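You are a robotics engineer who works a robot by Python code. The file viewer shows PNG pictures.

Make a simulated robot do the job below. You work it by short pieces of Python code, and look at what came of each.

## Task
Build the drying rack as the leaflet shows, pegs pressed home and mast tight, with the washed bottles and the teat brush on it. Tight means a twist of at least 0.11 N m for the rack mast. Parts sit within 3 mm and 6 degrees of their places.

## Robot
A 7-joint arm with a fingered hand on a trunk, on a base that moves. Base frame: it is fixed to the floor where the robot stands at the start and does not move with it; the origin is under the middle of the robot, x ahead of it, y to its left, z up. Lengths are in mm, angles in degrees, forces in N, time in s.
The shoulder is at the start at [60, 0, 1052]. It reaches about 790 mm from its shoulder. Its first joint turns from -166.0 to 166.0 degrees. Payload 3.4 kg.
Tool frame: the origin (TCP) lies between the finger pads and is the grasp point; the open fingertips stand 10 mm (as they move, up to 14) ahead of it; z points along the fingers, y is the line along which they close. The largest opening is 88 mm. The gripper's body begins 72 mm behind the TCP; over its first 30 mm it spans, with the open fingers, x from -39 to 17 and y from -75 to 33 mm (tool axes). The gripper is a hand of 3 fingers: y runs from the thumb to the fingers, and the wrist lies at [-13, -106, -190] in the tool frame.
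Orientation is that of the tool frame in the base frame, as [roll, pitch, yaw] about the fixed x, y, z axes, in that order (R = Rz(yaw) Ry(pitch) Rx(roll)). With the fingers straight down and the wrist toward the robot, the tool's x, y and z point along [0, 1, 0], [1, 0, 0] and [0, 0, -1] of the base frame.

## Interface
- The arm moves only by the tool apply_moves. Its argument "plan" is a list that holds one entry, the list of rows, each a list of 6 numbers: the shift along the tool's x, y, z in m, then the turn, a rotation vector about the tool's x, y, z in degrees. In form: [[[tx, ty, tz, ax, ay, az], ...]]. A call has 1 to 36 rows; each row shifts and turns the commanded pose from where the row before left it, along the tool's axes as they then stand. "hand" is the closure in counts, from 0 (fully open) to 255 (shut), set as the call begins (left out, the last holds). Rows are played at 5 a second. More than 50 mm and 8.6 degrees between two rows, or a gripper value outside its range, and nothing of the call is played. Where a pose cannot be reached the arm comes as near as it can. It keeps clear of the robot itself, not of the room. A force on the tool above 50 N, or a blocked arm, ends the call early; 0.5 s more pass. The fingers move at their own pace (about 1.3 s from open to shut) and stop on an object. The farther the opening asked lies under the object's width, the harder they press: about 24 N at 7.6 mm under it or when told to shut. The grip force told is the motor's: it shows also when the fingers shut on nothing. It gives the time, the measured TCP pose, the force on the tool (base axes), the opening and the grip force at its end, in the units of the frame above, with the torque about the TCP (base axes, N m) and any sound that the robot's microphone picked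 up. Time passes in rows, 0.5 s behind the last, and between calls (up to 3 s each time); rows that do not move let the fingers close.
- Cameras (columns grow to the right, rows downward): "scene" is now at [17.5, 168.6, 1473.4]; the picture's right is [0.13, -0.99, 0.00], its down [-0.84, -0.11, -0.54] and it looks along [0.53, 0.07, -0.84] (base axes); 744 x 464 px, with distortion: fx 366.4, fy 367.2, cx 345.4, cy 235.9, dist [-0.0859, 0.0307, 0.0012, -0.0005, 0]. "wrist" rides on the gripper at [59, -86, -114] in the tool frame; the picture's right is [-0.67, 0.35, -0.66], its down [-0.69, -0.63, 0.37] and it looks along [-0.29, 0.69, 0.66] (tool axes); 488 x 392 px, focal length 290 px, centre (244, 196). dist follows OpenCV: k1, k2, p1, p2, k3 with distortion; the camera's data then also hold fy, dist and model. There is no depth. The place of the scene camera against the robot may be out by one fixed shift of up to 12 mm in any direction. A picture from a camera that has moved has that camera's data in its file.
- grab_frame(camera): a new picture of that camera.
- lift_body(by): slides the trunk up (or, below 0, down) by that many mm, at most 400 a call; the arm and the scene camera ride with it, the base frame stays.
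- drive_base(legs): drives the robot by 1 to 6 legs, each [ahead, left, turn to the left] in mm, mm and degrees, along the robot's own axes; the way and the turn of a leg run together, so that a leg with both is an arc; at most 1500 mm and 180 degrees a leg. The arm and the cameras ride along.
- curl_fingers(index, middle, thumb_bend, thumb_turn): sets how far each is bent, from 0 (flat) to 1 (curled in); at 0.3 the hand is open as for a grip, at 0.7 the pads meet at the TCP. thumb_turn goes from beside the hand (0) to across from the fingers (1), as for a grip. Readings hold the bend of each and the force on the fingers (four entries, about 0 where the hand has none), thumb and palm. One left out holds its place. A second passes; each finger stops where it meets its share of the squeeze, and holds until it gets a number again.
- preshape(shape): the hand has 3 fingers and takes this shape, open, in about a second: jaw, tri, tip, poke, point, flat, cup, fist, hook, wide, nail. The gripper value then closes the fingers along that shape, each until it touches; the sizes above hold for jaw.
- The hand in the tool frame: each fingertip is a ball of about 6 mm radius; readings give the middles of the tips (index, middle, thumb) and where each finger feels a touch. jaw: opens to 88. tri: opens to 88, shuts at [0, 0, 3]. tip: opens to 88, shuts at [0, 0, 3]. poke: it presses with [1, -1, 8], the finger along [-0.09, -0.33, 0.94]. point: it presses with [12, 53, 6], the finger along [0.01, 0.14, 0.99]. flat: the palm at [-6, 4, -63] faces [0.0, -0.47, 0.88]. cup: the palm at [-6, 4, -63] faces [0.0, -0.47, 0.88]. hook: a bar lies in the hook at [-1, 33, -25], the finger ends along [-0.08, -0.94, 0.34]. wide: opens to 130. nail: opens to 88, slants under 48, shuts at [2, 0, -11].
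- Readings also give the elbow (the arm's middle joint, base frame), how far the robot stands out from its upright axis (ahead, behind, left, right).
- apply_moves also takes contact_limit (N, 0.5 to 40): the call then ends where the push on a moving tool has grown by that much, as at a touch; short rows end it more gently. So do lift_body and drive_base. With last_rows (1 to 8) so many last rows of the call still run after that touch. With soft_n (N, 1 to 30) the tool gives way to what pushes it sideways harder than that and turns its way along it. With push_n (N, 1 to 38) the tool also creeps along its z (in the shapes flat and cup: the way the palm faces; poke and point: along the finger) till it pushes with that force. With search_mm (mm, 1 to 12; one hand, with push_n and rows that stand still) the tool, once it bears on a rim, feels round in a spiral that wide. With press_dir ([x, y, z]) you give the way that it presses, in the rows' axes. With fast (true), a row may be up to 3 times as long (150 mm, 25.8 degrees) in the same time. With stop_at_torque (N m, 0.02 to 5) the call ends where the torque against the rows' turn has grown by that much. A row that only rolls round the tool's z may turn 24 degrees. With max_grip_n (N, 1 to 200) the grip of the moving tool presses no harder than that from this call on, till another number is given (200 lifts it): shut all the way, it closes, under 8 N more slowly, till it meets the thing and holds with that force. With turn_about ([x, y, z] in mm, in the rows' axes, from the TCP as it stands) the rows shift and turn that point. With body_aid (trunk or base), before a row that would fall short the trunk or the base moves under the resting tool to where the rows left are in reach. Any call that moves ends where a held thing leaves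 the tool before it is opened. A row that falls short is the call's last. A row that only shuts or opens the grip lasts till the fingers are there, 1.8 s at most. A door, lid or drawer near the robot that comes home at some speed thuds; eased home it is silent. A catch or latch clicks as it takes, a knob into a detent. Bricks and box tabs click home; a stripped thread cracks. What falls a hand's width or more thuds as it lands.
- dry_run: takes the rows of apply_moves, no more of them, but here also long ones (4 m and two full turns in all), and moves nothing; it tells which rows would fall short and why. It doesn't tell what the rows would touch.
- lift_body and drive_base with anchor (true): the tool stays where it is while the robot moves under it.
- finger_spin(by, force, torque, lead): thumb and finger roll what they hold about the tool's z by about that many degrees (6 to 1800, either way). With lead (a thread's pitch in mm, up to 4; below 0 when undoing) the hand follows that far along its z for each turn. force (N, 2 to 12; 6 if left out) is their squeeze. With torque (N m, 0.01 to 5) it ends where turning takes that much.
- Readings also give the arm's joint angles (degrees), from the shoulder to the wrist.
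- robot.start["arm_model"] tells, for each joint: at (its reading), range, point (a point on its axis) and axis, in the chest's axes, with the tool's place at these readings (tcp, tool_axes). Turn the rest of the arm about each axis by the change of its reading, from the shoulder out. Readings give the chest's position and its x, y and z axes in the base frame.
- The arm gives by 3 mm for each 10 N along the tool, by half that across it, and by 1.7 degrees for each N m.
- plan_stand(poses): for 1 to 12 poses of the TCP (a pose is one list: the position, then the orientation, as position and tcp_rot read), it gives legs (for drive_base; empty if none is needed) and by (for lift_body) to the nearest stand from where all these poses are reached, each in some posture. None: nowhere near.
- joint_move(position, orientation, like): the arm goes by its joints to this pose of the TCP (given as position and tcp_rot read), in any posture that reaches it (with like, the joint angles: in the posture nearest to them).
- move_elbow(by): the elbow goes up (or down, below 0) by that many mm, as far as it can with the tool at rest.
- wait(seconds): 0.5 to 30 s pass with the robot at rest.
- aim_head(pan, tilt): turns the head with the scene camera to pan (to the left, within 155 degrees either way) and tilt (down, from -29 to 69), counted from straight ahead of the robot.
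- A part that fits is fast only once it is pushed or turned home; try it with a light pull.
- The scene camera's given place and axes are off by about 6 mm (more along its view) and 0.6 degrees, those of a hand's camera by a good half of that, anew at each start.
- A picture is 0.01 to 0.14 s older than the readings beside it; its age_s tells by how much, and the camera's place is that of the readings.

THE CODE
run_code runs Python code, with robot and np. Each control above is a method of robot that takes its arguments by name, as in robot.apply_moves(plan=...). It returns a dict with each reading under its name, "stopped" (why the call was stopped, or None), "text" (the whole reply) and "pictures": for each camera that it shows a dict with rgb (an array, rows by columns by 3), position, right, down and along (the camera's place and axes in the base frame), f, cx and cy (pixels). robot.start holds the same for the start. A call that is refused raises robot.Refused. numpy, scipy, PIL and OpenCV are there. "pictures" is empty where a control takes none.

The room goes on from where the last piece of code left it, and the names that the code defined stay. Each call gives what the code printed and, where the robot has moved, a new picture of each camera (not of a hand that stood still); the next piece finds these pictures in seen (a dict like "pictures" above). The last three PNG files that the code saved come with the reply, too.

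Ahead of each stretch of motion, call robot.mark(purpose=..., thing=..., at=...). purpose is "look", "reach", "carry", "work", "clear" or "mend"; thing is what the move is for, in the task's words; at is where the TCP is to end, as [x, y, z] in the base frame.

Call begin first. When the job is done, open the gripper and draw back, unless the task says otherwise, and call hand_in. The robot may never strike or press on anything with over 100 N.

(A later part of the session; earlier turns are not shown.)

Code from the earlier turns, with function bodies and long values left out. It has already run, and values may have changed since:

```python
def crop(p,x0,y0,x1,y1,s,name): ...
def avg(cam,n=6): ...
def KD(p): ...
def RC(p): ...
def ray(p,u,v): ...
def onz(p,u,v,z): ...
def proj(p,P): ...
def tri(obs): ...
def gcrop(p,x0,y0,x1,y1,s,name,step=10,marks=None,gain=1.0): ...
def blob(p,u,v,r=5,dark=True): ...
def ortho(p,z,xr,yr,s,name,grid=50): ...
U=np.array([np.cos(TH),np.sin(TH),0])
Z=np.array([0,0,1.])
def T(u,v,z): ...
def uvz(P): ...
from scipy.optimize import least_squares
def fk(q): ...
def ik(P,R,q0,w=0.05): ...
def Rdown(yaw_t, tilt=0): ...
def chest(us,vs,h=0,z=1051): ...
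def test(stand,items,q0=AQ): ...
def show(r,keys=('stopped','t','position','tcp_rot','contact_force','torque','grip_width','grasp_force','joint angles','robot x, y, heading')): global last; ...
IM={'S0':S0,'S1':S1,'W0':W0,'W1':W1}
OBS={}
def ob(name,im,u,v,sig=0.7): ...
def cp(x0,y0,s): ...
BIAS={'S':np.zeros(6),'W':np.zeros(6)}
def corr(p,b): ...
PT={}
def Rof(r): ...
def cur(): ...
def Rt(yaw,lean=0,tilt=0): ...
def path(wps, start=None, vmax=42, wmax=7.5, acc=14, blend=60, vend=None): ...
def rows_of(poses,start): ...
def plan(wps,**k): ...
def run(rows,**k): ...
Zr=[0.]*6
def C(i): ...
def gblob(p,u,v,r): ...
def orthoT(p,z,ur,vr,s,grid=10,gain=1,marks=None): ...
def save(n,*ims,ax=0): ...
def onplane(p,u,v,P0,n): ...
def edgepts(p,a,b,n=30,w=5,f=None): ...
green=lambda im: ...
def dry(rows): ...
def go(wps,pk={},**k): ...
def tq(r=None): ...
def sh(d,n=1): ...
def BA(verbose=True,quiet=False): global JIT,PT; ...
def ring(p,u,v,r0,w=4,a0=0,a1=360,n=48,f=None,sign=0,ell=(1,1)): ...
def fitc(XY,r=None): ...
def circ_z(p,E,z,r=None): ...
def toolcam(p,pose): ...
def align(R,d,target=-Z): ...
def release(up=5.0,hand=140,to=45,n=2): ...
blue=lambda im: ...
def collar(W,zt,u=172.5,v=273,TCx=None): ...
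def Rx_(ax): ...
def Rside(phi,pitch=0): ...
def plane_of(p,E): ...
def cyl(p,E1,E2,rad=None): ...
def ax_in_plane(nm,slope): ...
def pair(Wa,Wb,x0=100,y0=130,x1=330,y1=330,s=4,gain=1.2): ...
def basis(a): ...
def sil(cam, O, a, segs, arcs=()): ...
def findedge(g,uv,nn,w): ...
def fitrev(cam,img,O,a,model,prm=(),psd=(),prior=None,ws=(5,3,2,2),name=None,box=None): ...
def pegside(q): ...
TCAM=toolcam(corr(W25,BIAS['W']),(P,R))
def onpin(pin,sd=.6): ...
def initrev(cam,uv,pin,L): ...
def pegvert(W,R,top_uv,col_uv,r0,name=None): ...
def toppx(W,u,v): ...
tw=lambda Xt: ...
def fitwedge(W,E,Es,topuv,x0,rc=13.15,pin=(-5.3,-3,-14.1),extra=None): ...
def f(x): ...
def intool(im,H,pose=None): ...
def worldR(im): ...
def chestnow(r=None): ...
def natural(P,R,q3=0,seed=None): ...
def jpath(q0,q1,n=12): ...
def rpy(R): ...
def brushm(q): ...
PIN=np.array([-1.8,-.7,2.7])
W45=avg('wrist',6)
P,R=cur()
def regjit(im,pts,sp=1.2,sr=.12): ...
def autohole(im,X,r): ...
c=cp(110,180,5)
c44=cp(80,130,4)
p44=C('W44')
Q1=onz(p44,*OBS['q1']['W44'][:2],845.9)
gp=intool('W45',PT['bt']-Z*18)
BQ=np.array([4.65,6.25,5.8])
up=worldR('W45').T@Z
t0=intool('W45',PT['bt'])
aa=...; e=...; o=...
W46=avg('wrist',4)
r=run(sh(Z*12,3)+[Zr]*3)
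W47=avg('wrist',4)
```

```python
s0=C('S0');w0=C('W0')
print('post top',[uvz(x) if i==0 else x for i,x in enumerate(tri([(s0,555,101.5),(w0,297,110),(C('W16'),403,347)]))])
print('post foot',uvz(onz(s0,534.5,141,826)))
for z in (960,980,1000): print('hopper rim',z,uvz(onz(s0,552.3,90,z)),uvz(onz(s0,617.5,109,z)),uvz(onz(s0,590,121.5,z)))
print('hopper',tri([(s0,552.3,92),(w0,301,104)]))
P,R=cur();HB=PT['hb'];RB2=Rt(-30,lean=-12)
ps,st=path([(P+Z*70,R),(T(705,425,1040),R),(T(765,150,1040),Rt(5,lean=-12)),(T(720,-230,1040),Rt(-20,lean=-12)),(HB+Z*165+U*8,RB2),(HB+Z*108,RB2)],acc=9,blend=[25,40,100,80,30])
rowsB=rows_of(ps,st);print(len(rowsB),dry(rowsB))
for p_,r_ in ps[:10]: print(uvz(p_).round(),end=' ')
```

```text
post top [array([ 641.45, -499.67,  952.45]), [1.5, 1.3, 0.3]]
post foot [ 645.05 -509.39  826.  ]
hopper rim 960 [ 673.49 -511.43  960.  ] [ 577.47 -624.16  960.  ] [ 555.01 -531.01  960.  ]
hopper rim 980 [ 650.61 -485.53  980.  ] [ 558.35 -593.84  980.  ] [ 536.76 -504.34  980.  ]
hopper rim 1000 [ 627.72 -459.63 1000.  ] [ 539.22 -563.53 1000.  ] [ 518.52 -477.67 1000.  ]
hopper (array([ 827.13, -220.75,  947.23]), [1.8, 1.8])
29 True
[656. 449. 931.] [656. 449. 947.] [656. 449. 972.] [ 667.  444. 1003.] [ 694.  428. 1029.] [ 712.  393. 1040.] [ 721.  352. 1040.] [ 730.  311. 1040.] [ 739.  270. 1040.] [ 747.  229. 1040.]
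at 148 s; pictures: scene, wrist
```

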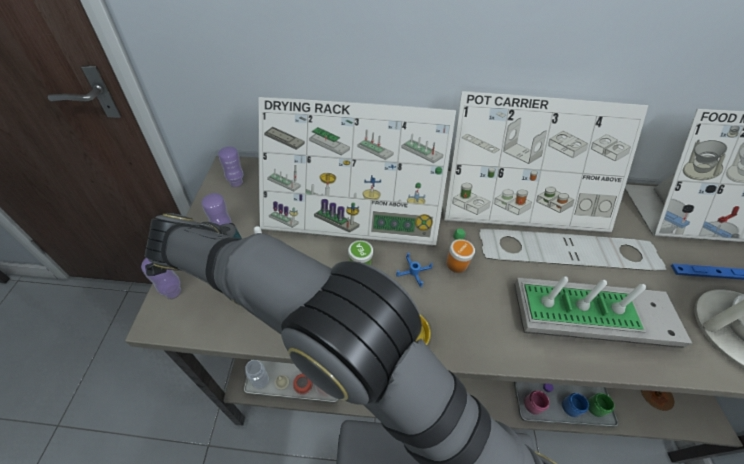

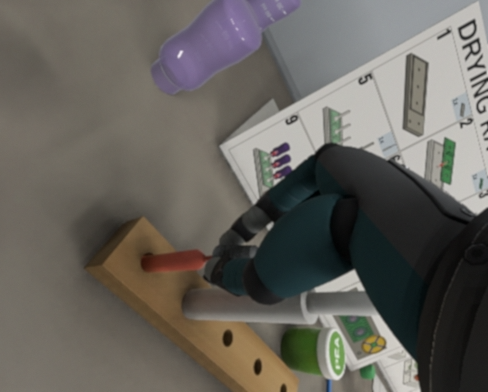

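```python
r=run(rowsB)
W48=avg('wrist',6);IM['W48']=W48;P,R=cur()
pair(W47,W48,100,200,290,320,s=5,gain=1.3)
gcrop(W48,0,100,340,392,4,'b.png',10,gain=1.1,marks=proj(C('W48'),[PT[n] for n in ['hb','hm','bFR','bBR']]+[PT['h3']+Z*90.5]))
```

```text
stopped: None; t: 154.6; position: [725.3, -132.6, 953.3]; tcp_rot: [-179.7, 12.4, 82.6]; contact_force: [1.1, -0.2, 1.0]; torque: [-0.01, 0.02, -0.01]; grip_width: 4.1; grasp_force: 4.7; joint angles: [43.4, 29.8, -15.7, 90.3, 31.3, 25.4, -52.8]; robot x, y, heading: [198.5, 127.0, 22.7]
  uvz [ 619.35 -400.07  953.3 ]
  finger forces: [5.0, 0.0, 0.0, 0.0, 5.2, 0.0] | fingertips: [[1.5, 5.1, 4.0], [-7.6, -1.6, -48.8], [-1.0, -13.0, 1.5]] | touch: [[1.6, 2.6, 4.1], -, [-1.2, -8.1, 3.1]] | joints allow a turn about the tool's z of: [130.0, -70.0]
at 155 s; pictures: scene, wrist, a.png, b.png
```

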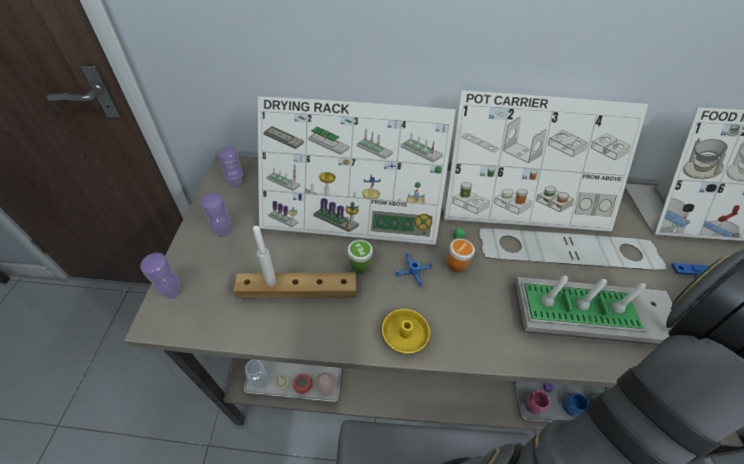

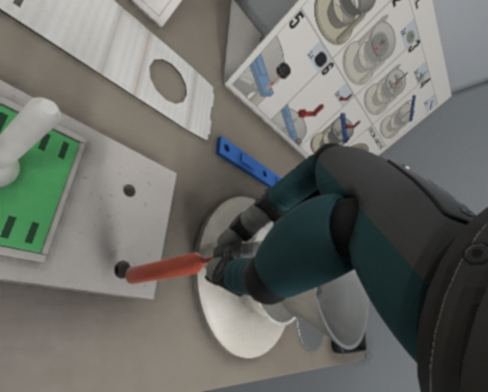

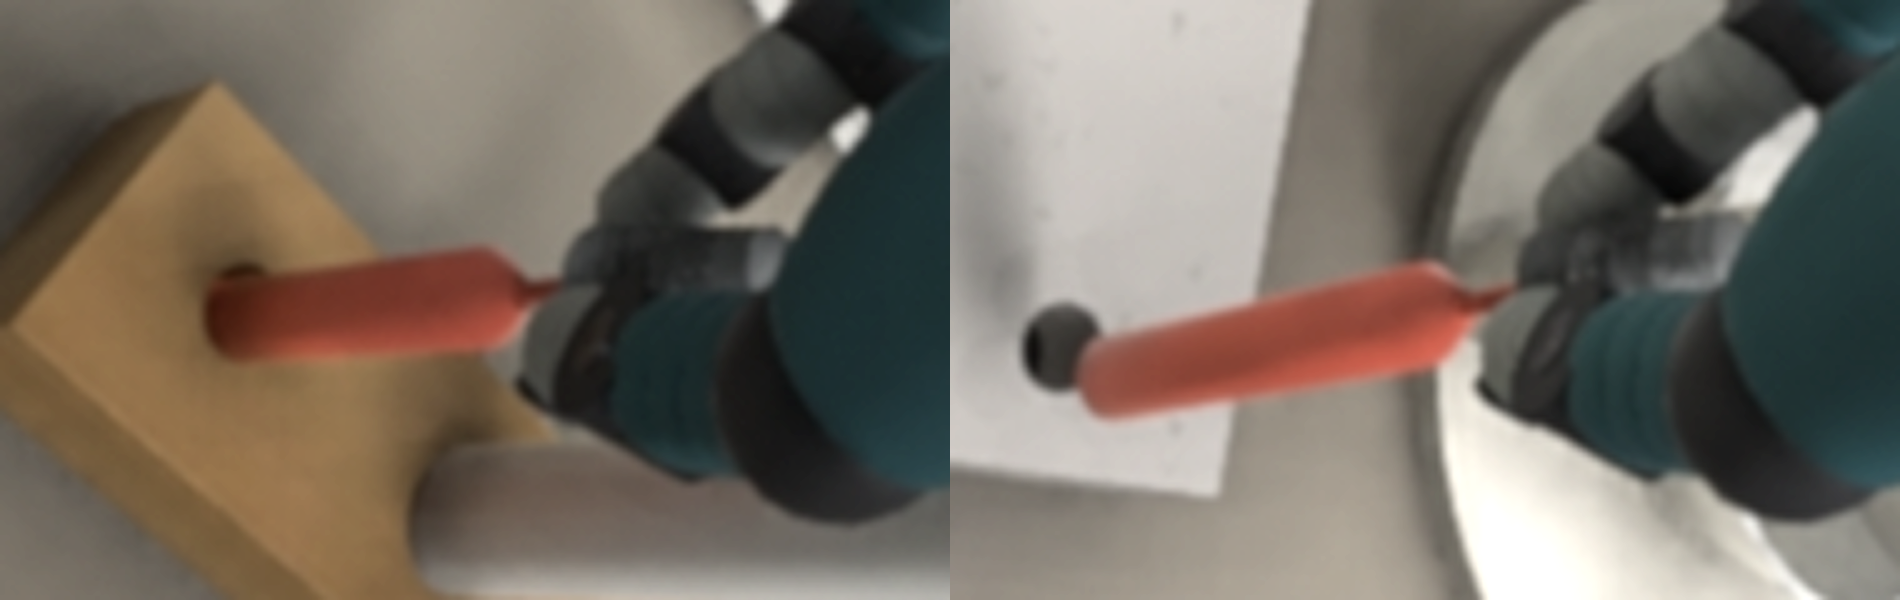

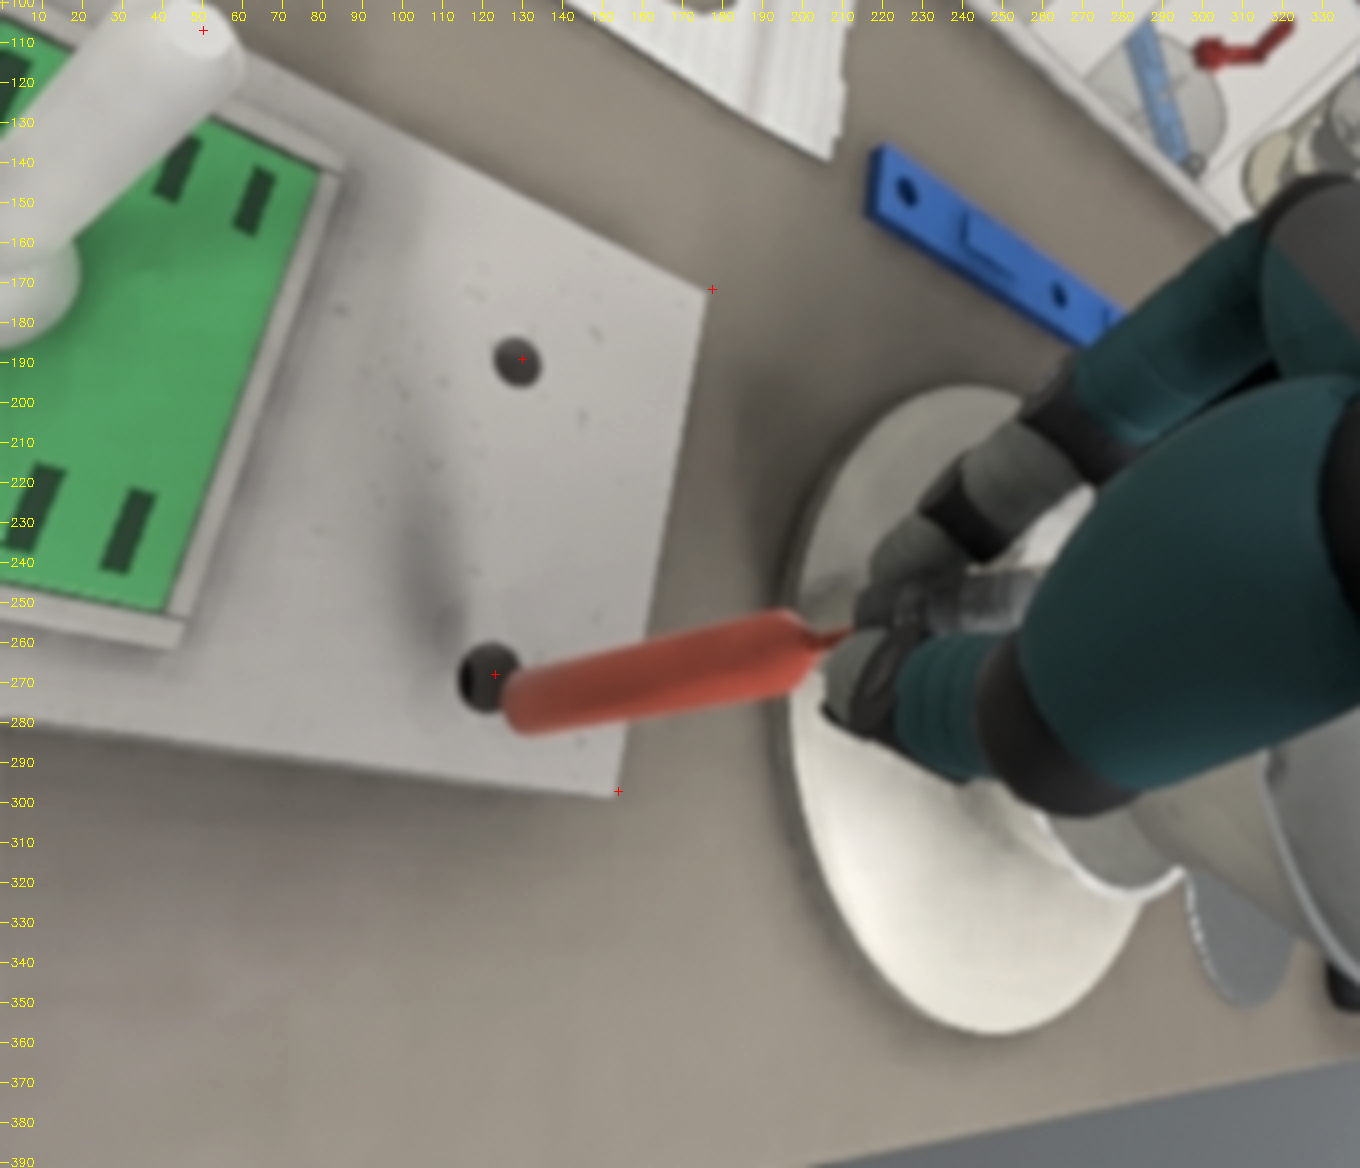

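```python
def chroma(W,f):
    q=dict(W);a=W['rgb'].astype(np.float32);g=f(a);q['rgb']=np.dstack([g,g*0,g*0]);return q
red=lambda a:(a[...,0]-a[...,1])
def lin(W):
    q=dict(W);q['rgb']=((W['rgb']/255.)**2.2*255).astype(np.float32);return q
# profile from the picture taken while it stood in the block
def bm(q): return [(-72,q[0],-46,q[0],10),(-40.5,q[1],-38,q[2],4),(-33,q[3],-29,q[3],3)],[]
o45,a45=o,aa
for nm,Wq in [('rgb',W45),('red',chroma(W45,red))]:
    print(nm,fitrev(TCAM,Wq,o45,a45,bm,prm=np.array([5.8,5.2,3.2,1.2]),psd=[1,2,2,1],prior=lambda o,a:np.r_[(o-o45)/.15,np.cross(a,a45)/.003],ws=(2.5,2,2),name='a.png' if nm=='rgb' else None))
BP=fitrev(TCAM,W45,o45,a45,bm,prm=np.array([5.8,5.2,3.2,1.2]),psd=[1,2,2,1],prior=lambda o,a:np.r_[(o-o45)/.15,np.cross(a,a45)/.003],ws=(2.5,2,2))[2]
c=cp(0,100,4)
regjit('W48',[(PT['hm'],np.array(blob(W48,129,190,r=10)),.3),(PT['bBR'],np.array(c(708,291)),.7),(PT['bFR'],np.array(c(616,799)),.7),(PT['barhole'],np.array(c(908,192)),1.2)])
Eh=ring(W48,122,269,8.4,w=3,a0=80,a1=340,n=24,sign=1);hbW,rr,e=circ_z(C('W48'),Eh,844.9);print('hb',uvz(hbW),rr,e)
pinB=np.array([-1.3,-3.3,3.4])
for L in (100,103,106):
    tp_=initrev(TCAM,(131,275.5),pinB,L-18)[1];a0=(pinB-tp_)/np.linalg.norm(pinB-tp_)
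    def bm2(q): return [(-L+5,BP[0],-46,BP[0],16),(-40.5,BP[1],-38,BP[2],4),(-33,BP[3],-30,BP[3],3)],[(-L,BP[0]-1.,1,50,7)]
    ob_,ab,_,e=fitrev(TCAM,W48,pinB+a0*18,a0,bm2,prior=lambda o,a:np.cross(pinB-o,a)/.7,ws=(3,2,2),name='b.png' if L==103 else None)
    tb=ob_-L*ab;print(L,ob_,ab,round(e,3),'end',tb,'hole-end',uvz(R@(intool('W48',hbW)-tb)),'axis',uvz(R@ab))
```

```text
rgb (array([ -5.42,  -0.17, -14.42]), array([-0.21, -0.  , -0.98]), array([5.77, 4.29, 2.35, 0.89]), 0.16987633500226737)
red (array([ -5.49,  -0.23, -14.4 ]), array([-0.21, -0.  , -0.98]), array([5.83, 4.57, 2.68, 1.36]), 0.10695132683089249)
jit [ 0.4  -0.76  1.05  0.02  0.03  0.03] res [ 0.2 -0.   0.4  0.5 -0.7 -0.6 -0.4  0. ]
hb [ 615.52 -401.3   844.9 ] 6.402455405291424 0.07579704180317481
100 [ -5.89  -2.28 -12.77] [-0.18  0.06 -0.98] 0.303 end [12.61 -7.81 85.35] hole-end [  5.    -0.32 -23.07] axis [ 0.07 -0.    1.  ]
103 [ -5.16  -3.08 -12.77] [-0.17  0.03 -0.99] 0.247 end [11.88 -6.49 88.75] hole-end [  4.59   1.58 -19.9 ] axis [0.06 0.02 1.  ]
106 [ -4.57  -3.87 -13.29] [-0.15  0.01 -0.99] 0.235 end [11.31 -5.42 91.51] hole-end [  4.24   3.1  -17.32] axis [0.05 0.05 1.  ]
at 155 s; pictures: a.png, b.png
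```

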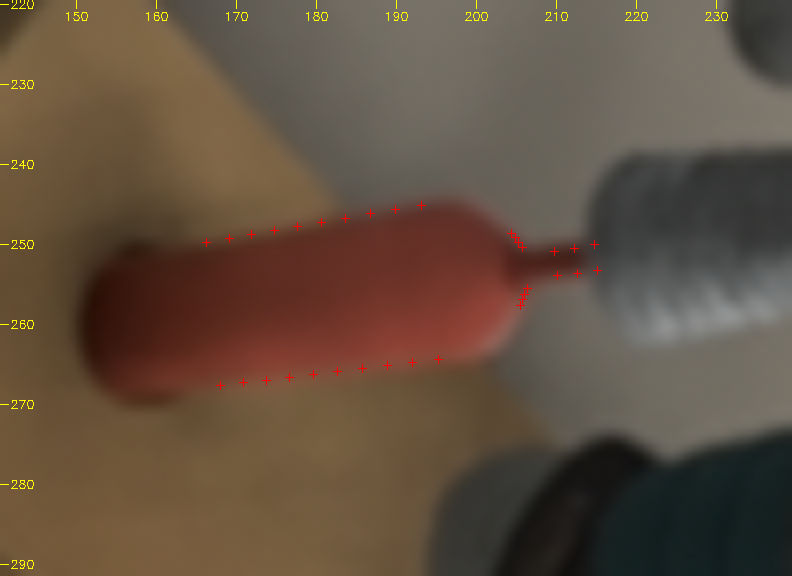

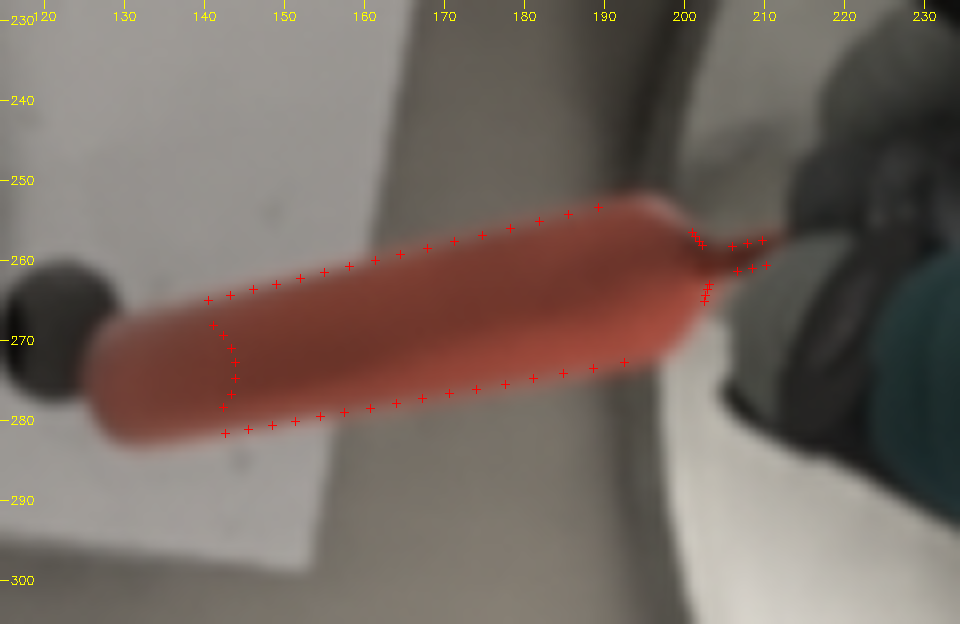

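```python
def fitbrush(W,L,name=None,init=None):
    if init is None:
        tp_=initrev(TCAM,(131,275.5),pinB,L-18)[1];a0=(pinB-tp_)/np.linalg.norm(pinB-tp_);o0=pinB+a0*18
    else: o0,a0=init
    def bm2(q): return [(-L+5,5.83,-46,5.83,16),(-41,4.95,-38,2.68,4)],[(-L+.5,5.4,-1,55,9)]
    return fitrev(TCAM,chroma(W,red),o0,a0,bm2,prior=lambda o,a:np.cross(pinB-o,a)/.7,ws=(4,3,2,2),name=None)+(bm2,)
for L in (98,100,103,106):
    ob_,ab,_,e,mm=fitbrush(W48,L)
    tb=ob_-L*ab;print(L,ob_,ab,round(e,3),'pin off',np.linalg.norm(np.cross(pinB-ob_,ab)).round(1),'end',tb,'hole-end',uvz(R@(intool('W48',hbW)-tb)),'axis',uvz(R@ab))
    if L==103: gcrop(W48,110,230,260,300,8,'a.png',10,marks=np.r_[proj(TCAM,sil(TCAM,ob_,ab,*mm(0))[0]),proj(TCAM,sil(TCAM,ob_,ab,[(-21,6.45,-3,4.55,6)],[])[0])],gain=1.3)
```

```text
98 [ -7.81  -1.08 -14.6 ] [-0.25  0.12 -0.96] 0.184 pin off 1.7 end [ 17.06 -13.28  79.4 ] hole-end [  6.91  -7.91 -27.95] axis [ 0.09 -0.1   0.99]
100 [ -7.32  -1.52 -14.65] [-0.24  0.11 -0.97] 0.206 pin off 1.5 end [ 16.48 -12.36  81.87] hole-end [  6.66  -6.51 -25.66] axis [ 0.09 -0.08  0.99]
103 [ -6.41  -2.46 -14.86] [-0.21  0.08 -0.97] 0.202 pin off 1.3 end [ 15.68 -11.02  85.37] hole-end [  6.29  -4.53 -22.4 ] axis [ 0.08 -0.04  1.  ]
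106 [ -5.43  -3.63 -15.35] [-0.19  0.06 -0.98] 0.184 pin off 1.5 end [14.99 -9.78 88.49] hole-end [  5.89  -2.75 -19.5 ] axis [ 0.07 -0.01  1.  ]
at 155 s; pictures: a.png
```

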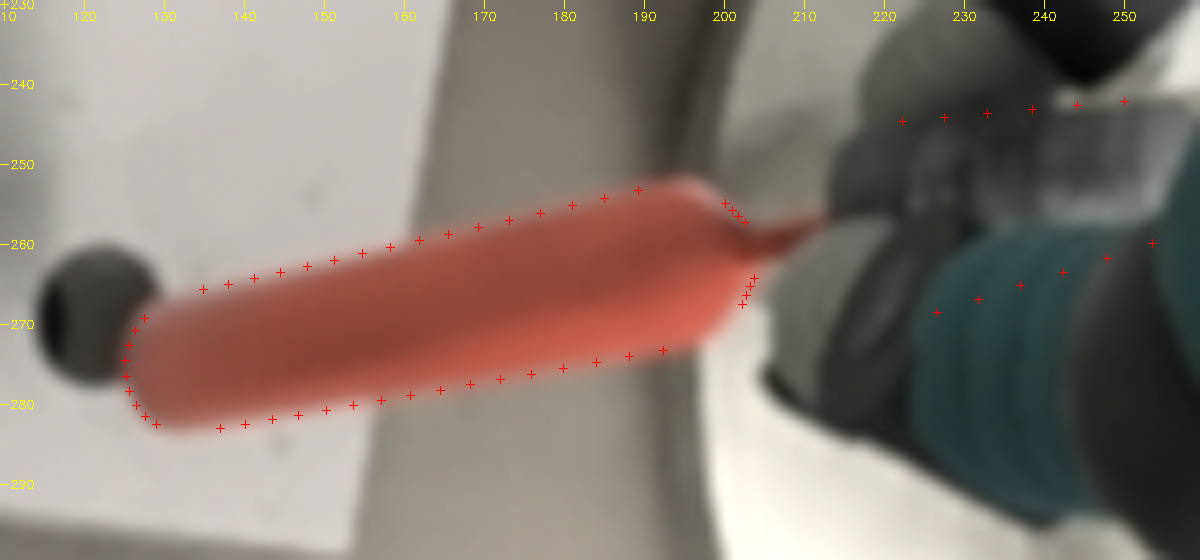

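```python
LB=104
ob_,ab,_,e,mm=fitbrush(W48,LB);tb=ob_-LB*ab
H=P+R@intool('W48',hbW);R1=align(R,-ab)
r=go([(H+Z*5-R1@tb,R1)],dict(acc=8))
W49=avg('wrist',6);IM['W49']=W49;P,R=cur()
ob2,ab2,_,e,mm=fitbrush(W49,LB,init=(ob_,ab));tb2=ob2-LB*ab2;print(tb,tb2,e)
gcrop(W49,60,150,260,320,6,'a.png',10,gain=1.2,marks=np.r_[proj(C('W49'),[hbW,PT['hm'],PT['bBR'],PT['bFR']]),proj(TCAM,[tb2])])
```

```text
stopped: None; t: 155.7; position: [724.2, -135.4, 939.2]; tcp_rot: [175.9, 11.7, 81.7]; contact_force: [0.8, -0.4, 0.1]; torque: [0.0, -0.01, 0.02]; grip_width: 4.1; grasp_force: 4.8; joint angles: [51.3, 29.0, -6.6, 95.2, 39.6, 17.8, -63.3]; robot x, y, heading: [198.5, 127.0, 22.7]
  uvz [ 617.26 -402.23  939.2 ]
  finger forces: [4.9, 0.0, 0.1, 0.0, 4.9, 0.1] | fingertips: [[1.5, 5.1, 4.0], [-7.6, -1.6, -48.8], [0.2, -12.9, 1.5]] | touch: [[0.9, 3.1, 4.0], -, [-1.8, -8.0, 2.6]] | joints allow a turn about the tool's z of: [130.0, -80.0]
[ 15.39 -10.51  86.62] [ 16.08 -10.2   87.15] 0.15733104205763201
at 156 s; pictures: scene, wrist, a.png
```

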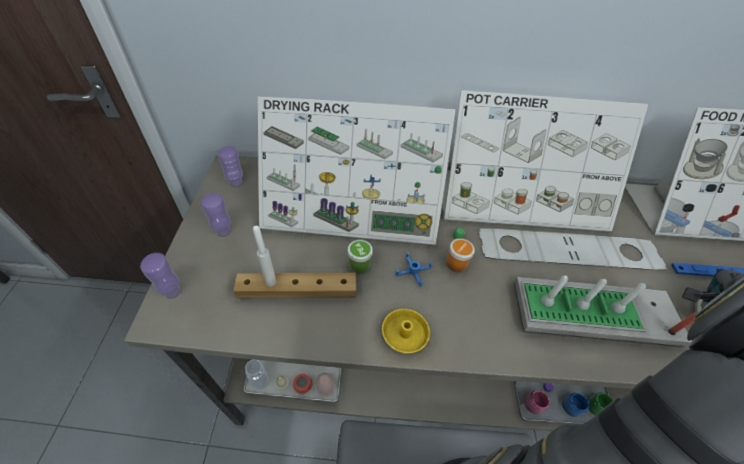

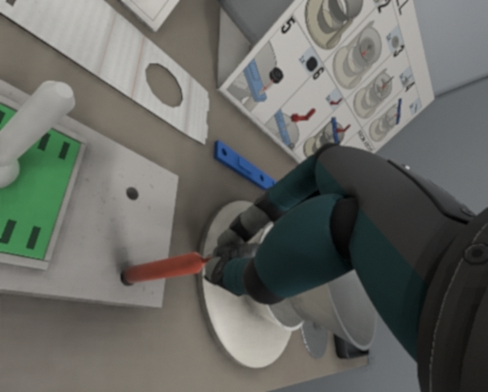

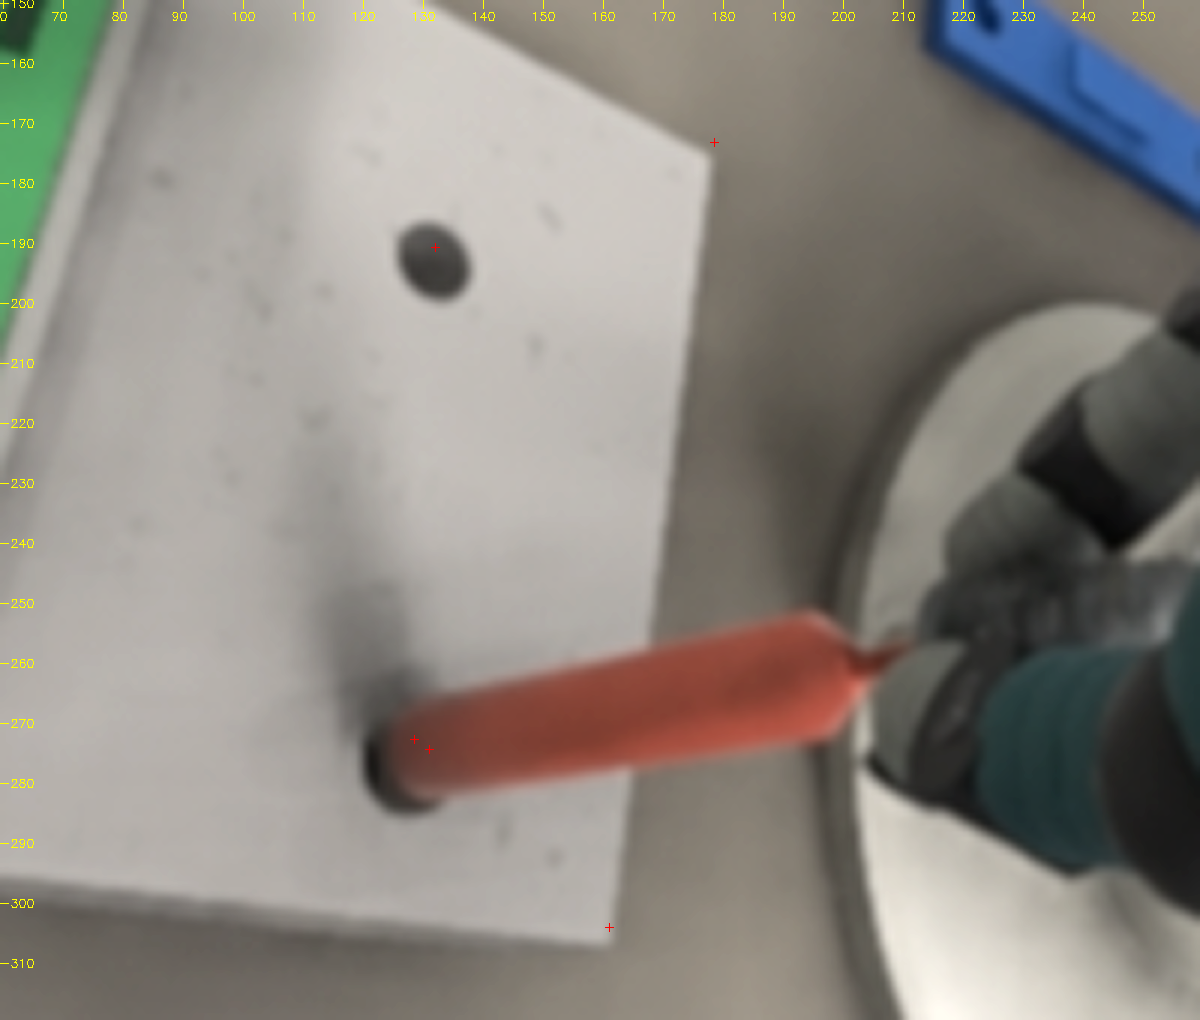

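```python
c=cp(60,150,6)
Eh=ring(W49,127.8,276.3,8.3,w=2.5,a0=65,a1=200,n=14,sign=1)
def f(x):
    q=corr(W49,BIAS['W']+x);X=np.array([onz(q,*e,844.9) for e in Eh])
    return np.r_[(np.linalg.norm(X-hbW,axis=1)-6.4)/.5,(proj(q,[PT['hm'],PT['bBR'],PT['bFR']])-[blob(W49,132,193,r=10),c(712,155),c(612,946)]).ravel()/np.repeat([.3,.7,.7],2),x[:3]/1.2,x[3:]/.12]
s=least_squares(f,np.zeros(6),loss='soft_l1');JIT['W49']=s.x;print(s.x,np.round(s.fun[:-6],1))
dl=R@(intool('W49',hbW)-tb2);print('hole-end',uvz(dl),'axis',uvz(R@ab2))
```

```text
[-0.19 -1.94  0.73  0.03  0.01  0.04] [ 0.4  0.1 -0.1 -0.1  0.1  0.3  0.1  0.1  0.   0.1  0.  -0.1 -0.1  0.1  0.   0.1  0.5  0.2 -0.6  0. ]
hole-end [-0.31 -1.46 -5.28] axis [-0.   -0.01  1.  ]
at 156 s; pictures: none, as the robot has not moved
```

```python
rows=sh(T(-.3,-1.4,-1.5))+sh(-Z*2)+sh(-Z*24,8)
z0=P[2];r=run(rows,contact_limit=2.0);print(*tq())
W50=avg('wrist',6);IM['W50']=W50;P,R=cur();print('went down',z0-P[2])
pair(W49,W50,100,200,290,320,s=5,gain=1.3)
```

```text
stopped: stopped in row 5: the force on the tool changed by as much as was asked; the commanded pose now lies on the row's line, as far along as the tool got; t: 157.1; position: [724.5, -135.6, 934.1]; tcp_rot: [175.9, 11.6, 81.7]; contact_force: [-0.1, -0.4, 0.4]; torque: [0.01, -0.04, -0.03]; grip_width: 4.9; grasp_force: 4.6; joint angles: [52.2, 29.6, -5.7, 95.1, 40.2, 17.3, -64.2]; robot x, y, heading: [198.5, 127.0, 22.7]
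  uvz [ 617.46 -402.53  934.1 ]
  finger forces: [5.6, 0.0, 0.0, 0.0, 5.5, 0.1] | fingertips: [[1.0, 6.6, 3.5], [-7.6, -1.6, -48.8], [1.6, -12.5, 2.5]] | touch: [[-0.1, 3.4, 4.1], -, [0.2, -8.6, 3.3]] | joints allow a turn about the tool's z of: [130.0, -80.0] | stopped in row 5: the force on the tool changed by as much as was asked; the commanded pose now lies on the row's line, as far along as the tool got
F [-0.25 -0.33  0.4 ] Fm [0. 0. 0.] T(Nmm) [ -6.07 -40.78 -30.  ]
went down 5.100000000000023
at 157 s; pictures: scene, wrist, a.png
```

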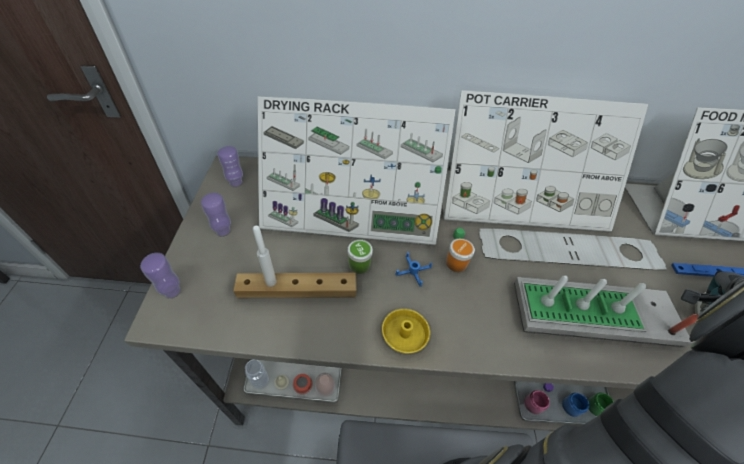

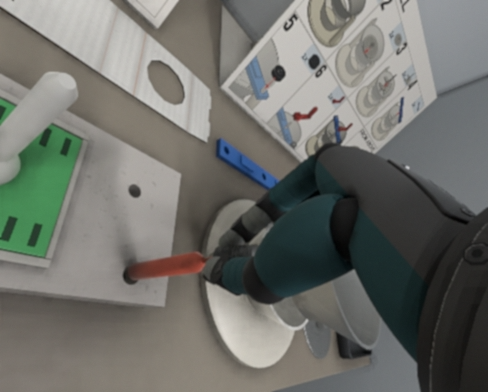

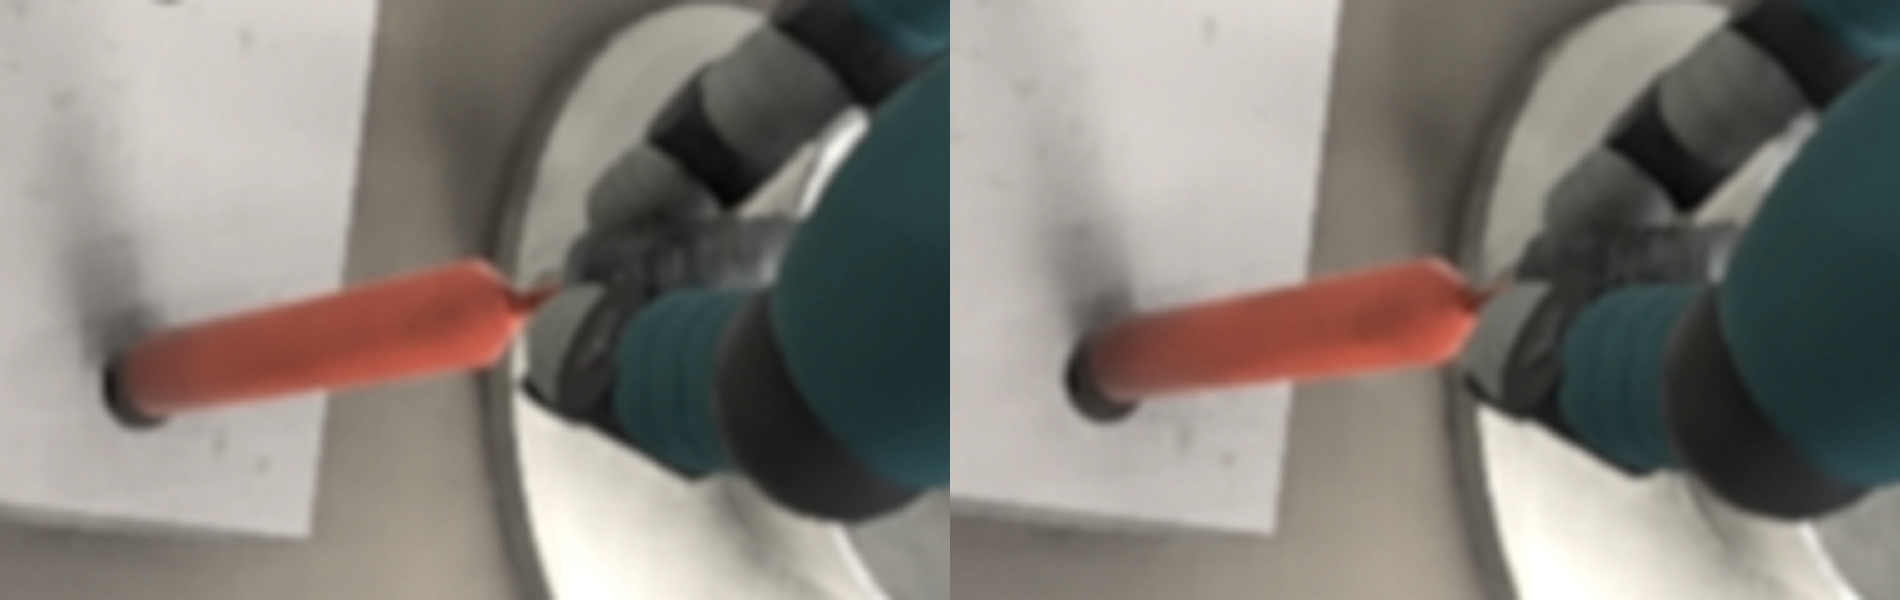

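```python
gcrop(W50,100,160,220,320,7,'b.png',10,gain=1.3)
Eh=ring(W50,131.3,275.3,8.4,w=2.5,a0=50,a1=200,n=14,sign=1)
def f(x):
    q=corr(W50,BIAS['W']+x);X=np.array([onz(q,*e,844.9) for e in Eh])
    return np.r_[(np.linalg.norm(X-hbW,axis=1)-6.4)/.5,(proj(q,[PT['hm']])-[blob(W50,135,191,r=10)]).ravel()/.3,x[:3]/1.2,x[3:]/.12]
s=least_squares(f,np.zeros(6),loss='soft_l1');JIT['W50']=s.x;print(s.x,np.round(s.fun[:-6],1))
for L in (102,104,106,108):
    tp_=initrev(TCAM,(134,272),pinB,L-18)[1];a0=(pinB-tp_)/np.linalg.norm(pinB-tp_)
    ob3,ab3,_,e,mm=fitbrush(W50,L,init=(pinB+a0*18,a0));tb3=ob3-L*ab3
    print(L,ob3,round(e,2),'hole-end',uvz(R@(intool('W50',hbW)-tb3)),'axis',uvz(R@ab3))
    if L==106: gcrop(W50,110,240,220,300,10,'a.png',10,marks=np.r_[proj(TCAM,sil(TCAM,ob3,ab3,*mm(0))[0]),Eh],gain=1.3)
```

```text
[ 0.48 -1.37  0.8   0.04  0.03  0.01] [ 0.3 -0.   0.1 -0.1 -0.   0.1  0.   0.   0.   0.1  0.1 -0.   0.1  0.   0.   0.1]
102 [ -7.32  -2.89 -14.65] 0.25 hole-end [-1.61 -0.19 -3.46] axis [-0.03 -0.02  1.  ]
104 [ -6.5   -3.65 -14.94] 0.27 hole-end [-2.    1.22 -1.52] axis [-0.03  0.01  1.  ]
106 [ -5.81  -4.32 -15.23] 0.18 hole-end [-2.38  2.41  0.32] axis [-0.04  0.03  1.  ]
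108 [ -5.36  -4.72 -15.2 ] 0.2 hole-end [-2.85  3.76  2.38] axis [-0.04  0.04  1.  ]
at 157 s; pictures: b.png, a.png
```

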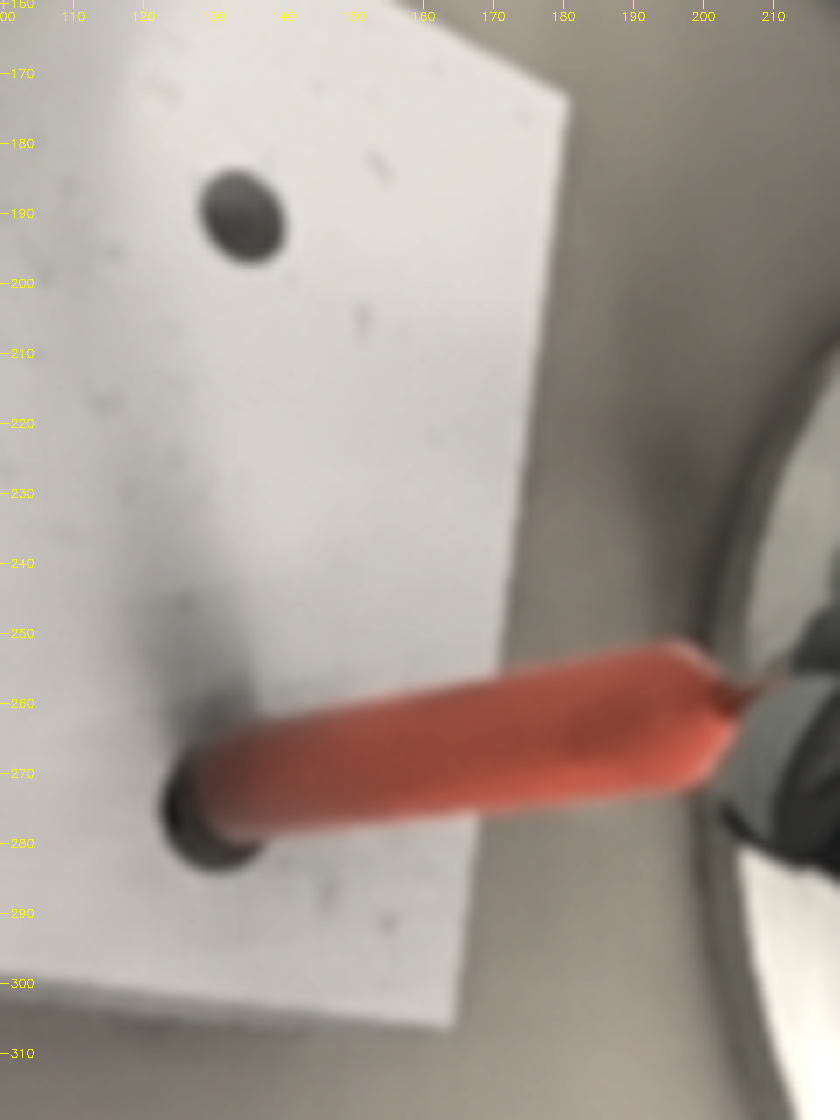

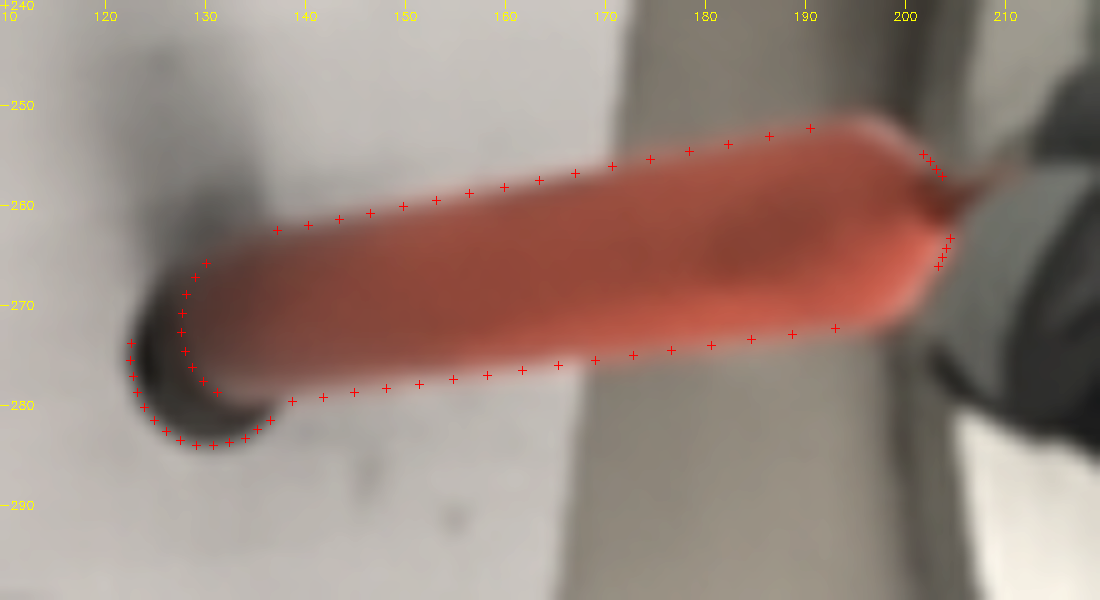

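```python
LB=105
r=run(sh(T(-.6,.5,1.5))+sh(T(-1.6,1.3,0))+[Zr])
W51=avg('wrist',6);IM['W51']=W51;P,R=cur()
def reghb(im,uvb,uvm):
    W=IM[im];Eh=ring(W,*uvb,8.4,w=2.5,a0=70,a1=200,n=14,sign=1)
    def f(x):
        q=corr(W,BIAS['W']+x);X=np.array([onz(q,*e,844.9) for e in Eh])
        return np.r_[(np.linalg.norm(X-hbW,axis=1)-6.4)/1.,(proj(q,[PT['hm']])-[blob(W,*uvm,r=10)]).ravel()/.3,x[:3]/1.2,x[3:]/.12]
    s=least_squares(f,np.zeros(6),loss='soft_l1');JIT[im]=s.x;return Eh
uvm=np.array(blob(W51,136,189,r=12));Eh=reghb('W51',np.array([131.3,275.3])+(uvm-blob(W50,135,191,r=10)),uvm)
ob3,ab3,_,e,mm=fitbrush(W51,LB,init=(ob3,ab3));tb3=ob3-LB*ab3
dl=R@(intool('W51',hbW)-tb3);print(e,'hole-end',uvz(dl),'axis',uvz(R@ab3))
gcrop(W51,110,240,220,300,10,'a.png',10,marks=np.r_[proj(TCAM,sil(TCAM,ob3,ab3,*mm(0))[0]),Eh],gain=1.3)
```

```text
stopped: None; t: 157.9; position: [722.0, -135.0, 934.0]; tcp_rot: [175.9, 11.6, 81.7]; contact_force: [0.1, -0.7, 0.1]; torque: [0.0, 0.03, 0.04]; grip_width: 4.9; grasp_force: 5.2; joint angles: [52.4, 28.9, -5.5, 96.0, 40.3, 17.1, -64.5]; robot x, y, heading: [198.5, 127.0, 22.7]
  uvz [ 615.38 -401.02  934.  ]
  finger forces: [5.4, 0.0, 0.1, 0.1, 5.3, 0.1] | fingertips: [[1.0, 6.6, 3.5], [-7.6, -1.6, -48.8], [1.6, -12.5, 2.5]] | touch: [[0.5, 3.0, 4.3], -, [-0.4, -9.5, 3.3]] | joints allow a turn about the tool's z of: [130.0, -80.0]
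0.19430529778875824 hole-end [-0.42 -0.54 -1.02] axis [-0.04  0.01  1.  ]
at 158 s; pictures: scene, wrist, a.png
```

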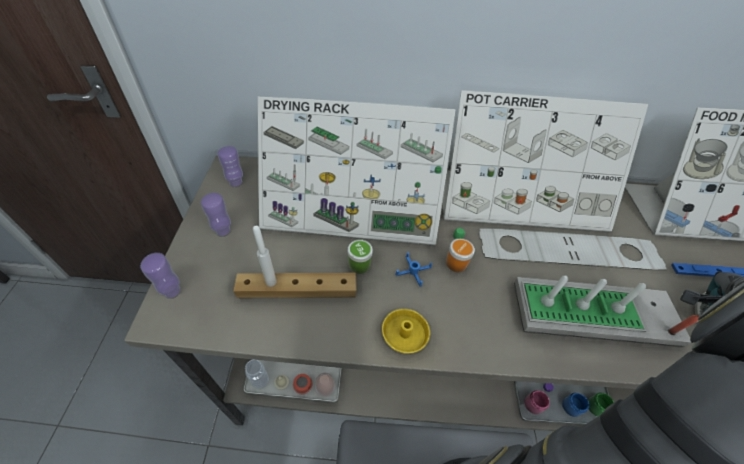

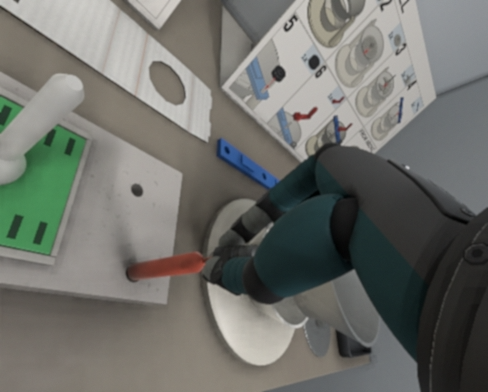

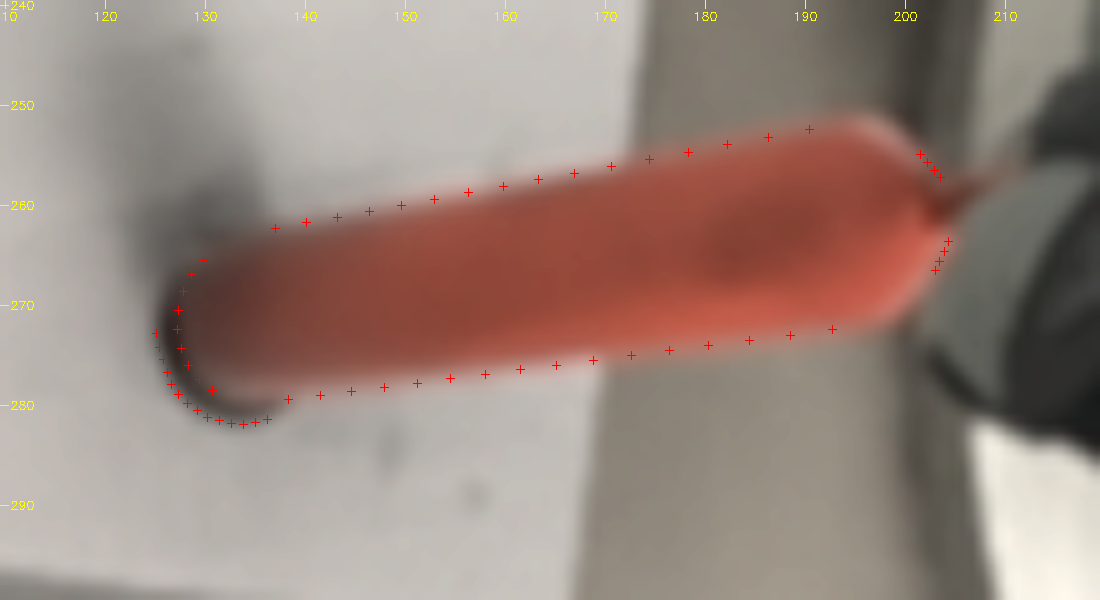

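```python
import inspect
print(uvz(cur()[0]))
robot.mark(purpose="carry",thing="teat brush",at=list(map(float,cur()[0]-Z*24)))
r=run(sh(T(-.3,-.4,-2)-T(0,0,0))+sh(-Z*24,8),contact_limit=2.5)
print(r['text'])
print(uvz(cur()[0]))
```

```text
[0.0, 0.0, 0.0, 0.0, 0.0, 0.0] 'list' object has no attribute '__name__'
[ 615.38 -401.02  934.  ]
stopped: stopped in row 9: the force on the tool changed by as much as was asked; the commanded pose now lies on the row's line, as far along as the tool got; t: 160.2; position: [722.8, -136.0, 915.3]; tcp_rot: [175.9, 11.6, 81.7]; contact_force: [0.2, 0.8, 1.9]; torque: [0.01, 0.03, -0.02]; grip_width: 4.9; grasp_force: 4.8; joint angles: [55.4, 31.0, -1.9, 96.6, 42.4, 14.3, -68.0]; robot x, y, heading: [198.5, 127.0, 22.7]
  uvz [ 615.74 -402.25  915.3 ]
  finger forces: [5.6, 0.0, 0.0, 0.0, 5.5, 0.0] | fingertips: [[1.0, 6.6, 3.5], [-7.6, -1.6, -48.8], [1.6, -12.5, 2.5]] | touch: [[-0.4, 3.5, 3.8], -, [-0.1, -9.1, 3.6]] | joints allow a turn about the tool's z of: [140.0, -80.0] | stopped in row 9: the force on the tool changed by as much as was asked; the commanded pose now lies on the row's line, as far along as the tool got
t: 160.2
position: [722.8, -136.0, 915.3]
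tcp_rot: [175.9, 11.6, 81.7]
contact_force: [0.2, 0.8, 1.9]
torque: [0.01, 0.03, -0.02]
grip_width: 4.9
grasp_force: 4.8
shape: tip
bend: [0.68, 0.99, 0.64, 1.0]
finger forces: [5.6, 0.0, 0.0, 0.0, 5.5, 0.0]
fingertips: [[1.0, 6.6, 3.5], [-7.6, -1.6, -48.8], [1.6, -12.5, 2.5]]
touch: [[-0.4, 3.5, 3.8], -, [-0.1, -9.1, 3.6]]
joint angles: [55.4, 31.0, -1.9, 96.6, 42.4, 14.3, -68.0]
elbow: [389.6, 58.7, 1258.7]
joints allow a turn about the tool's z of: [140.0, -80.0]
trunk travel left (down, up): [-526.0, 64.0]
robot x, y, heading: [198.5, 127.0, 22.7]
stands out: [424.0, 265.0, 265.0, 468.0]
chest position: [197.4, 125.5, 1052.8]
chest axes: [[0.9228, 0.3853, 0.0005], [-0.3853, 0.9228, 0.0], [-0.0005, -0.0002, 1.0]]
head pan, tilt: [5.0, 50.0]
stopped in row 9: the force on the tool changed by as much as was asked; the commanded pose now lies on the row's line, as far along as the tool got
[ 615.74 -402.25  915.3 ]
at 160 s; pictures: scene, wrist
```

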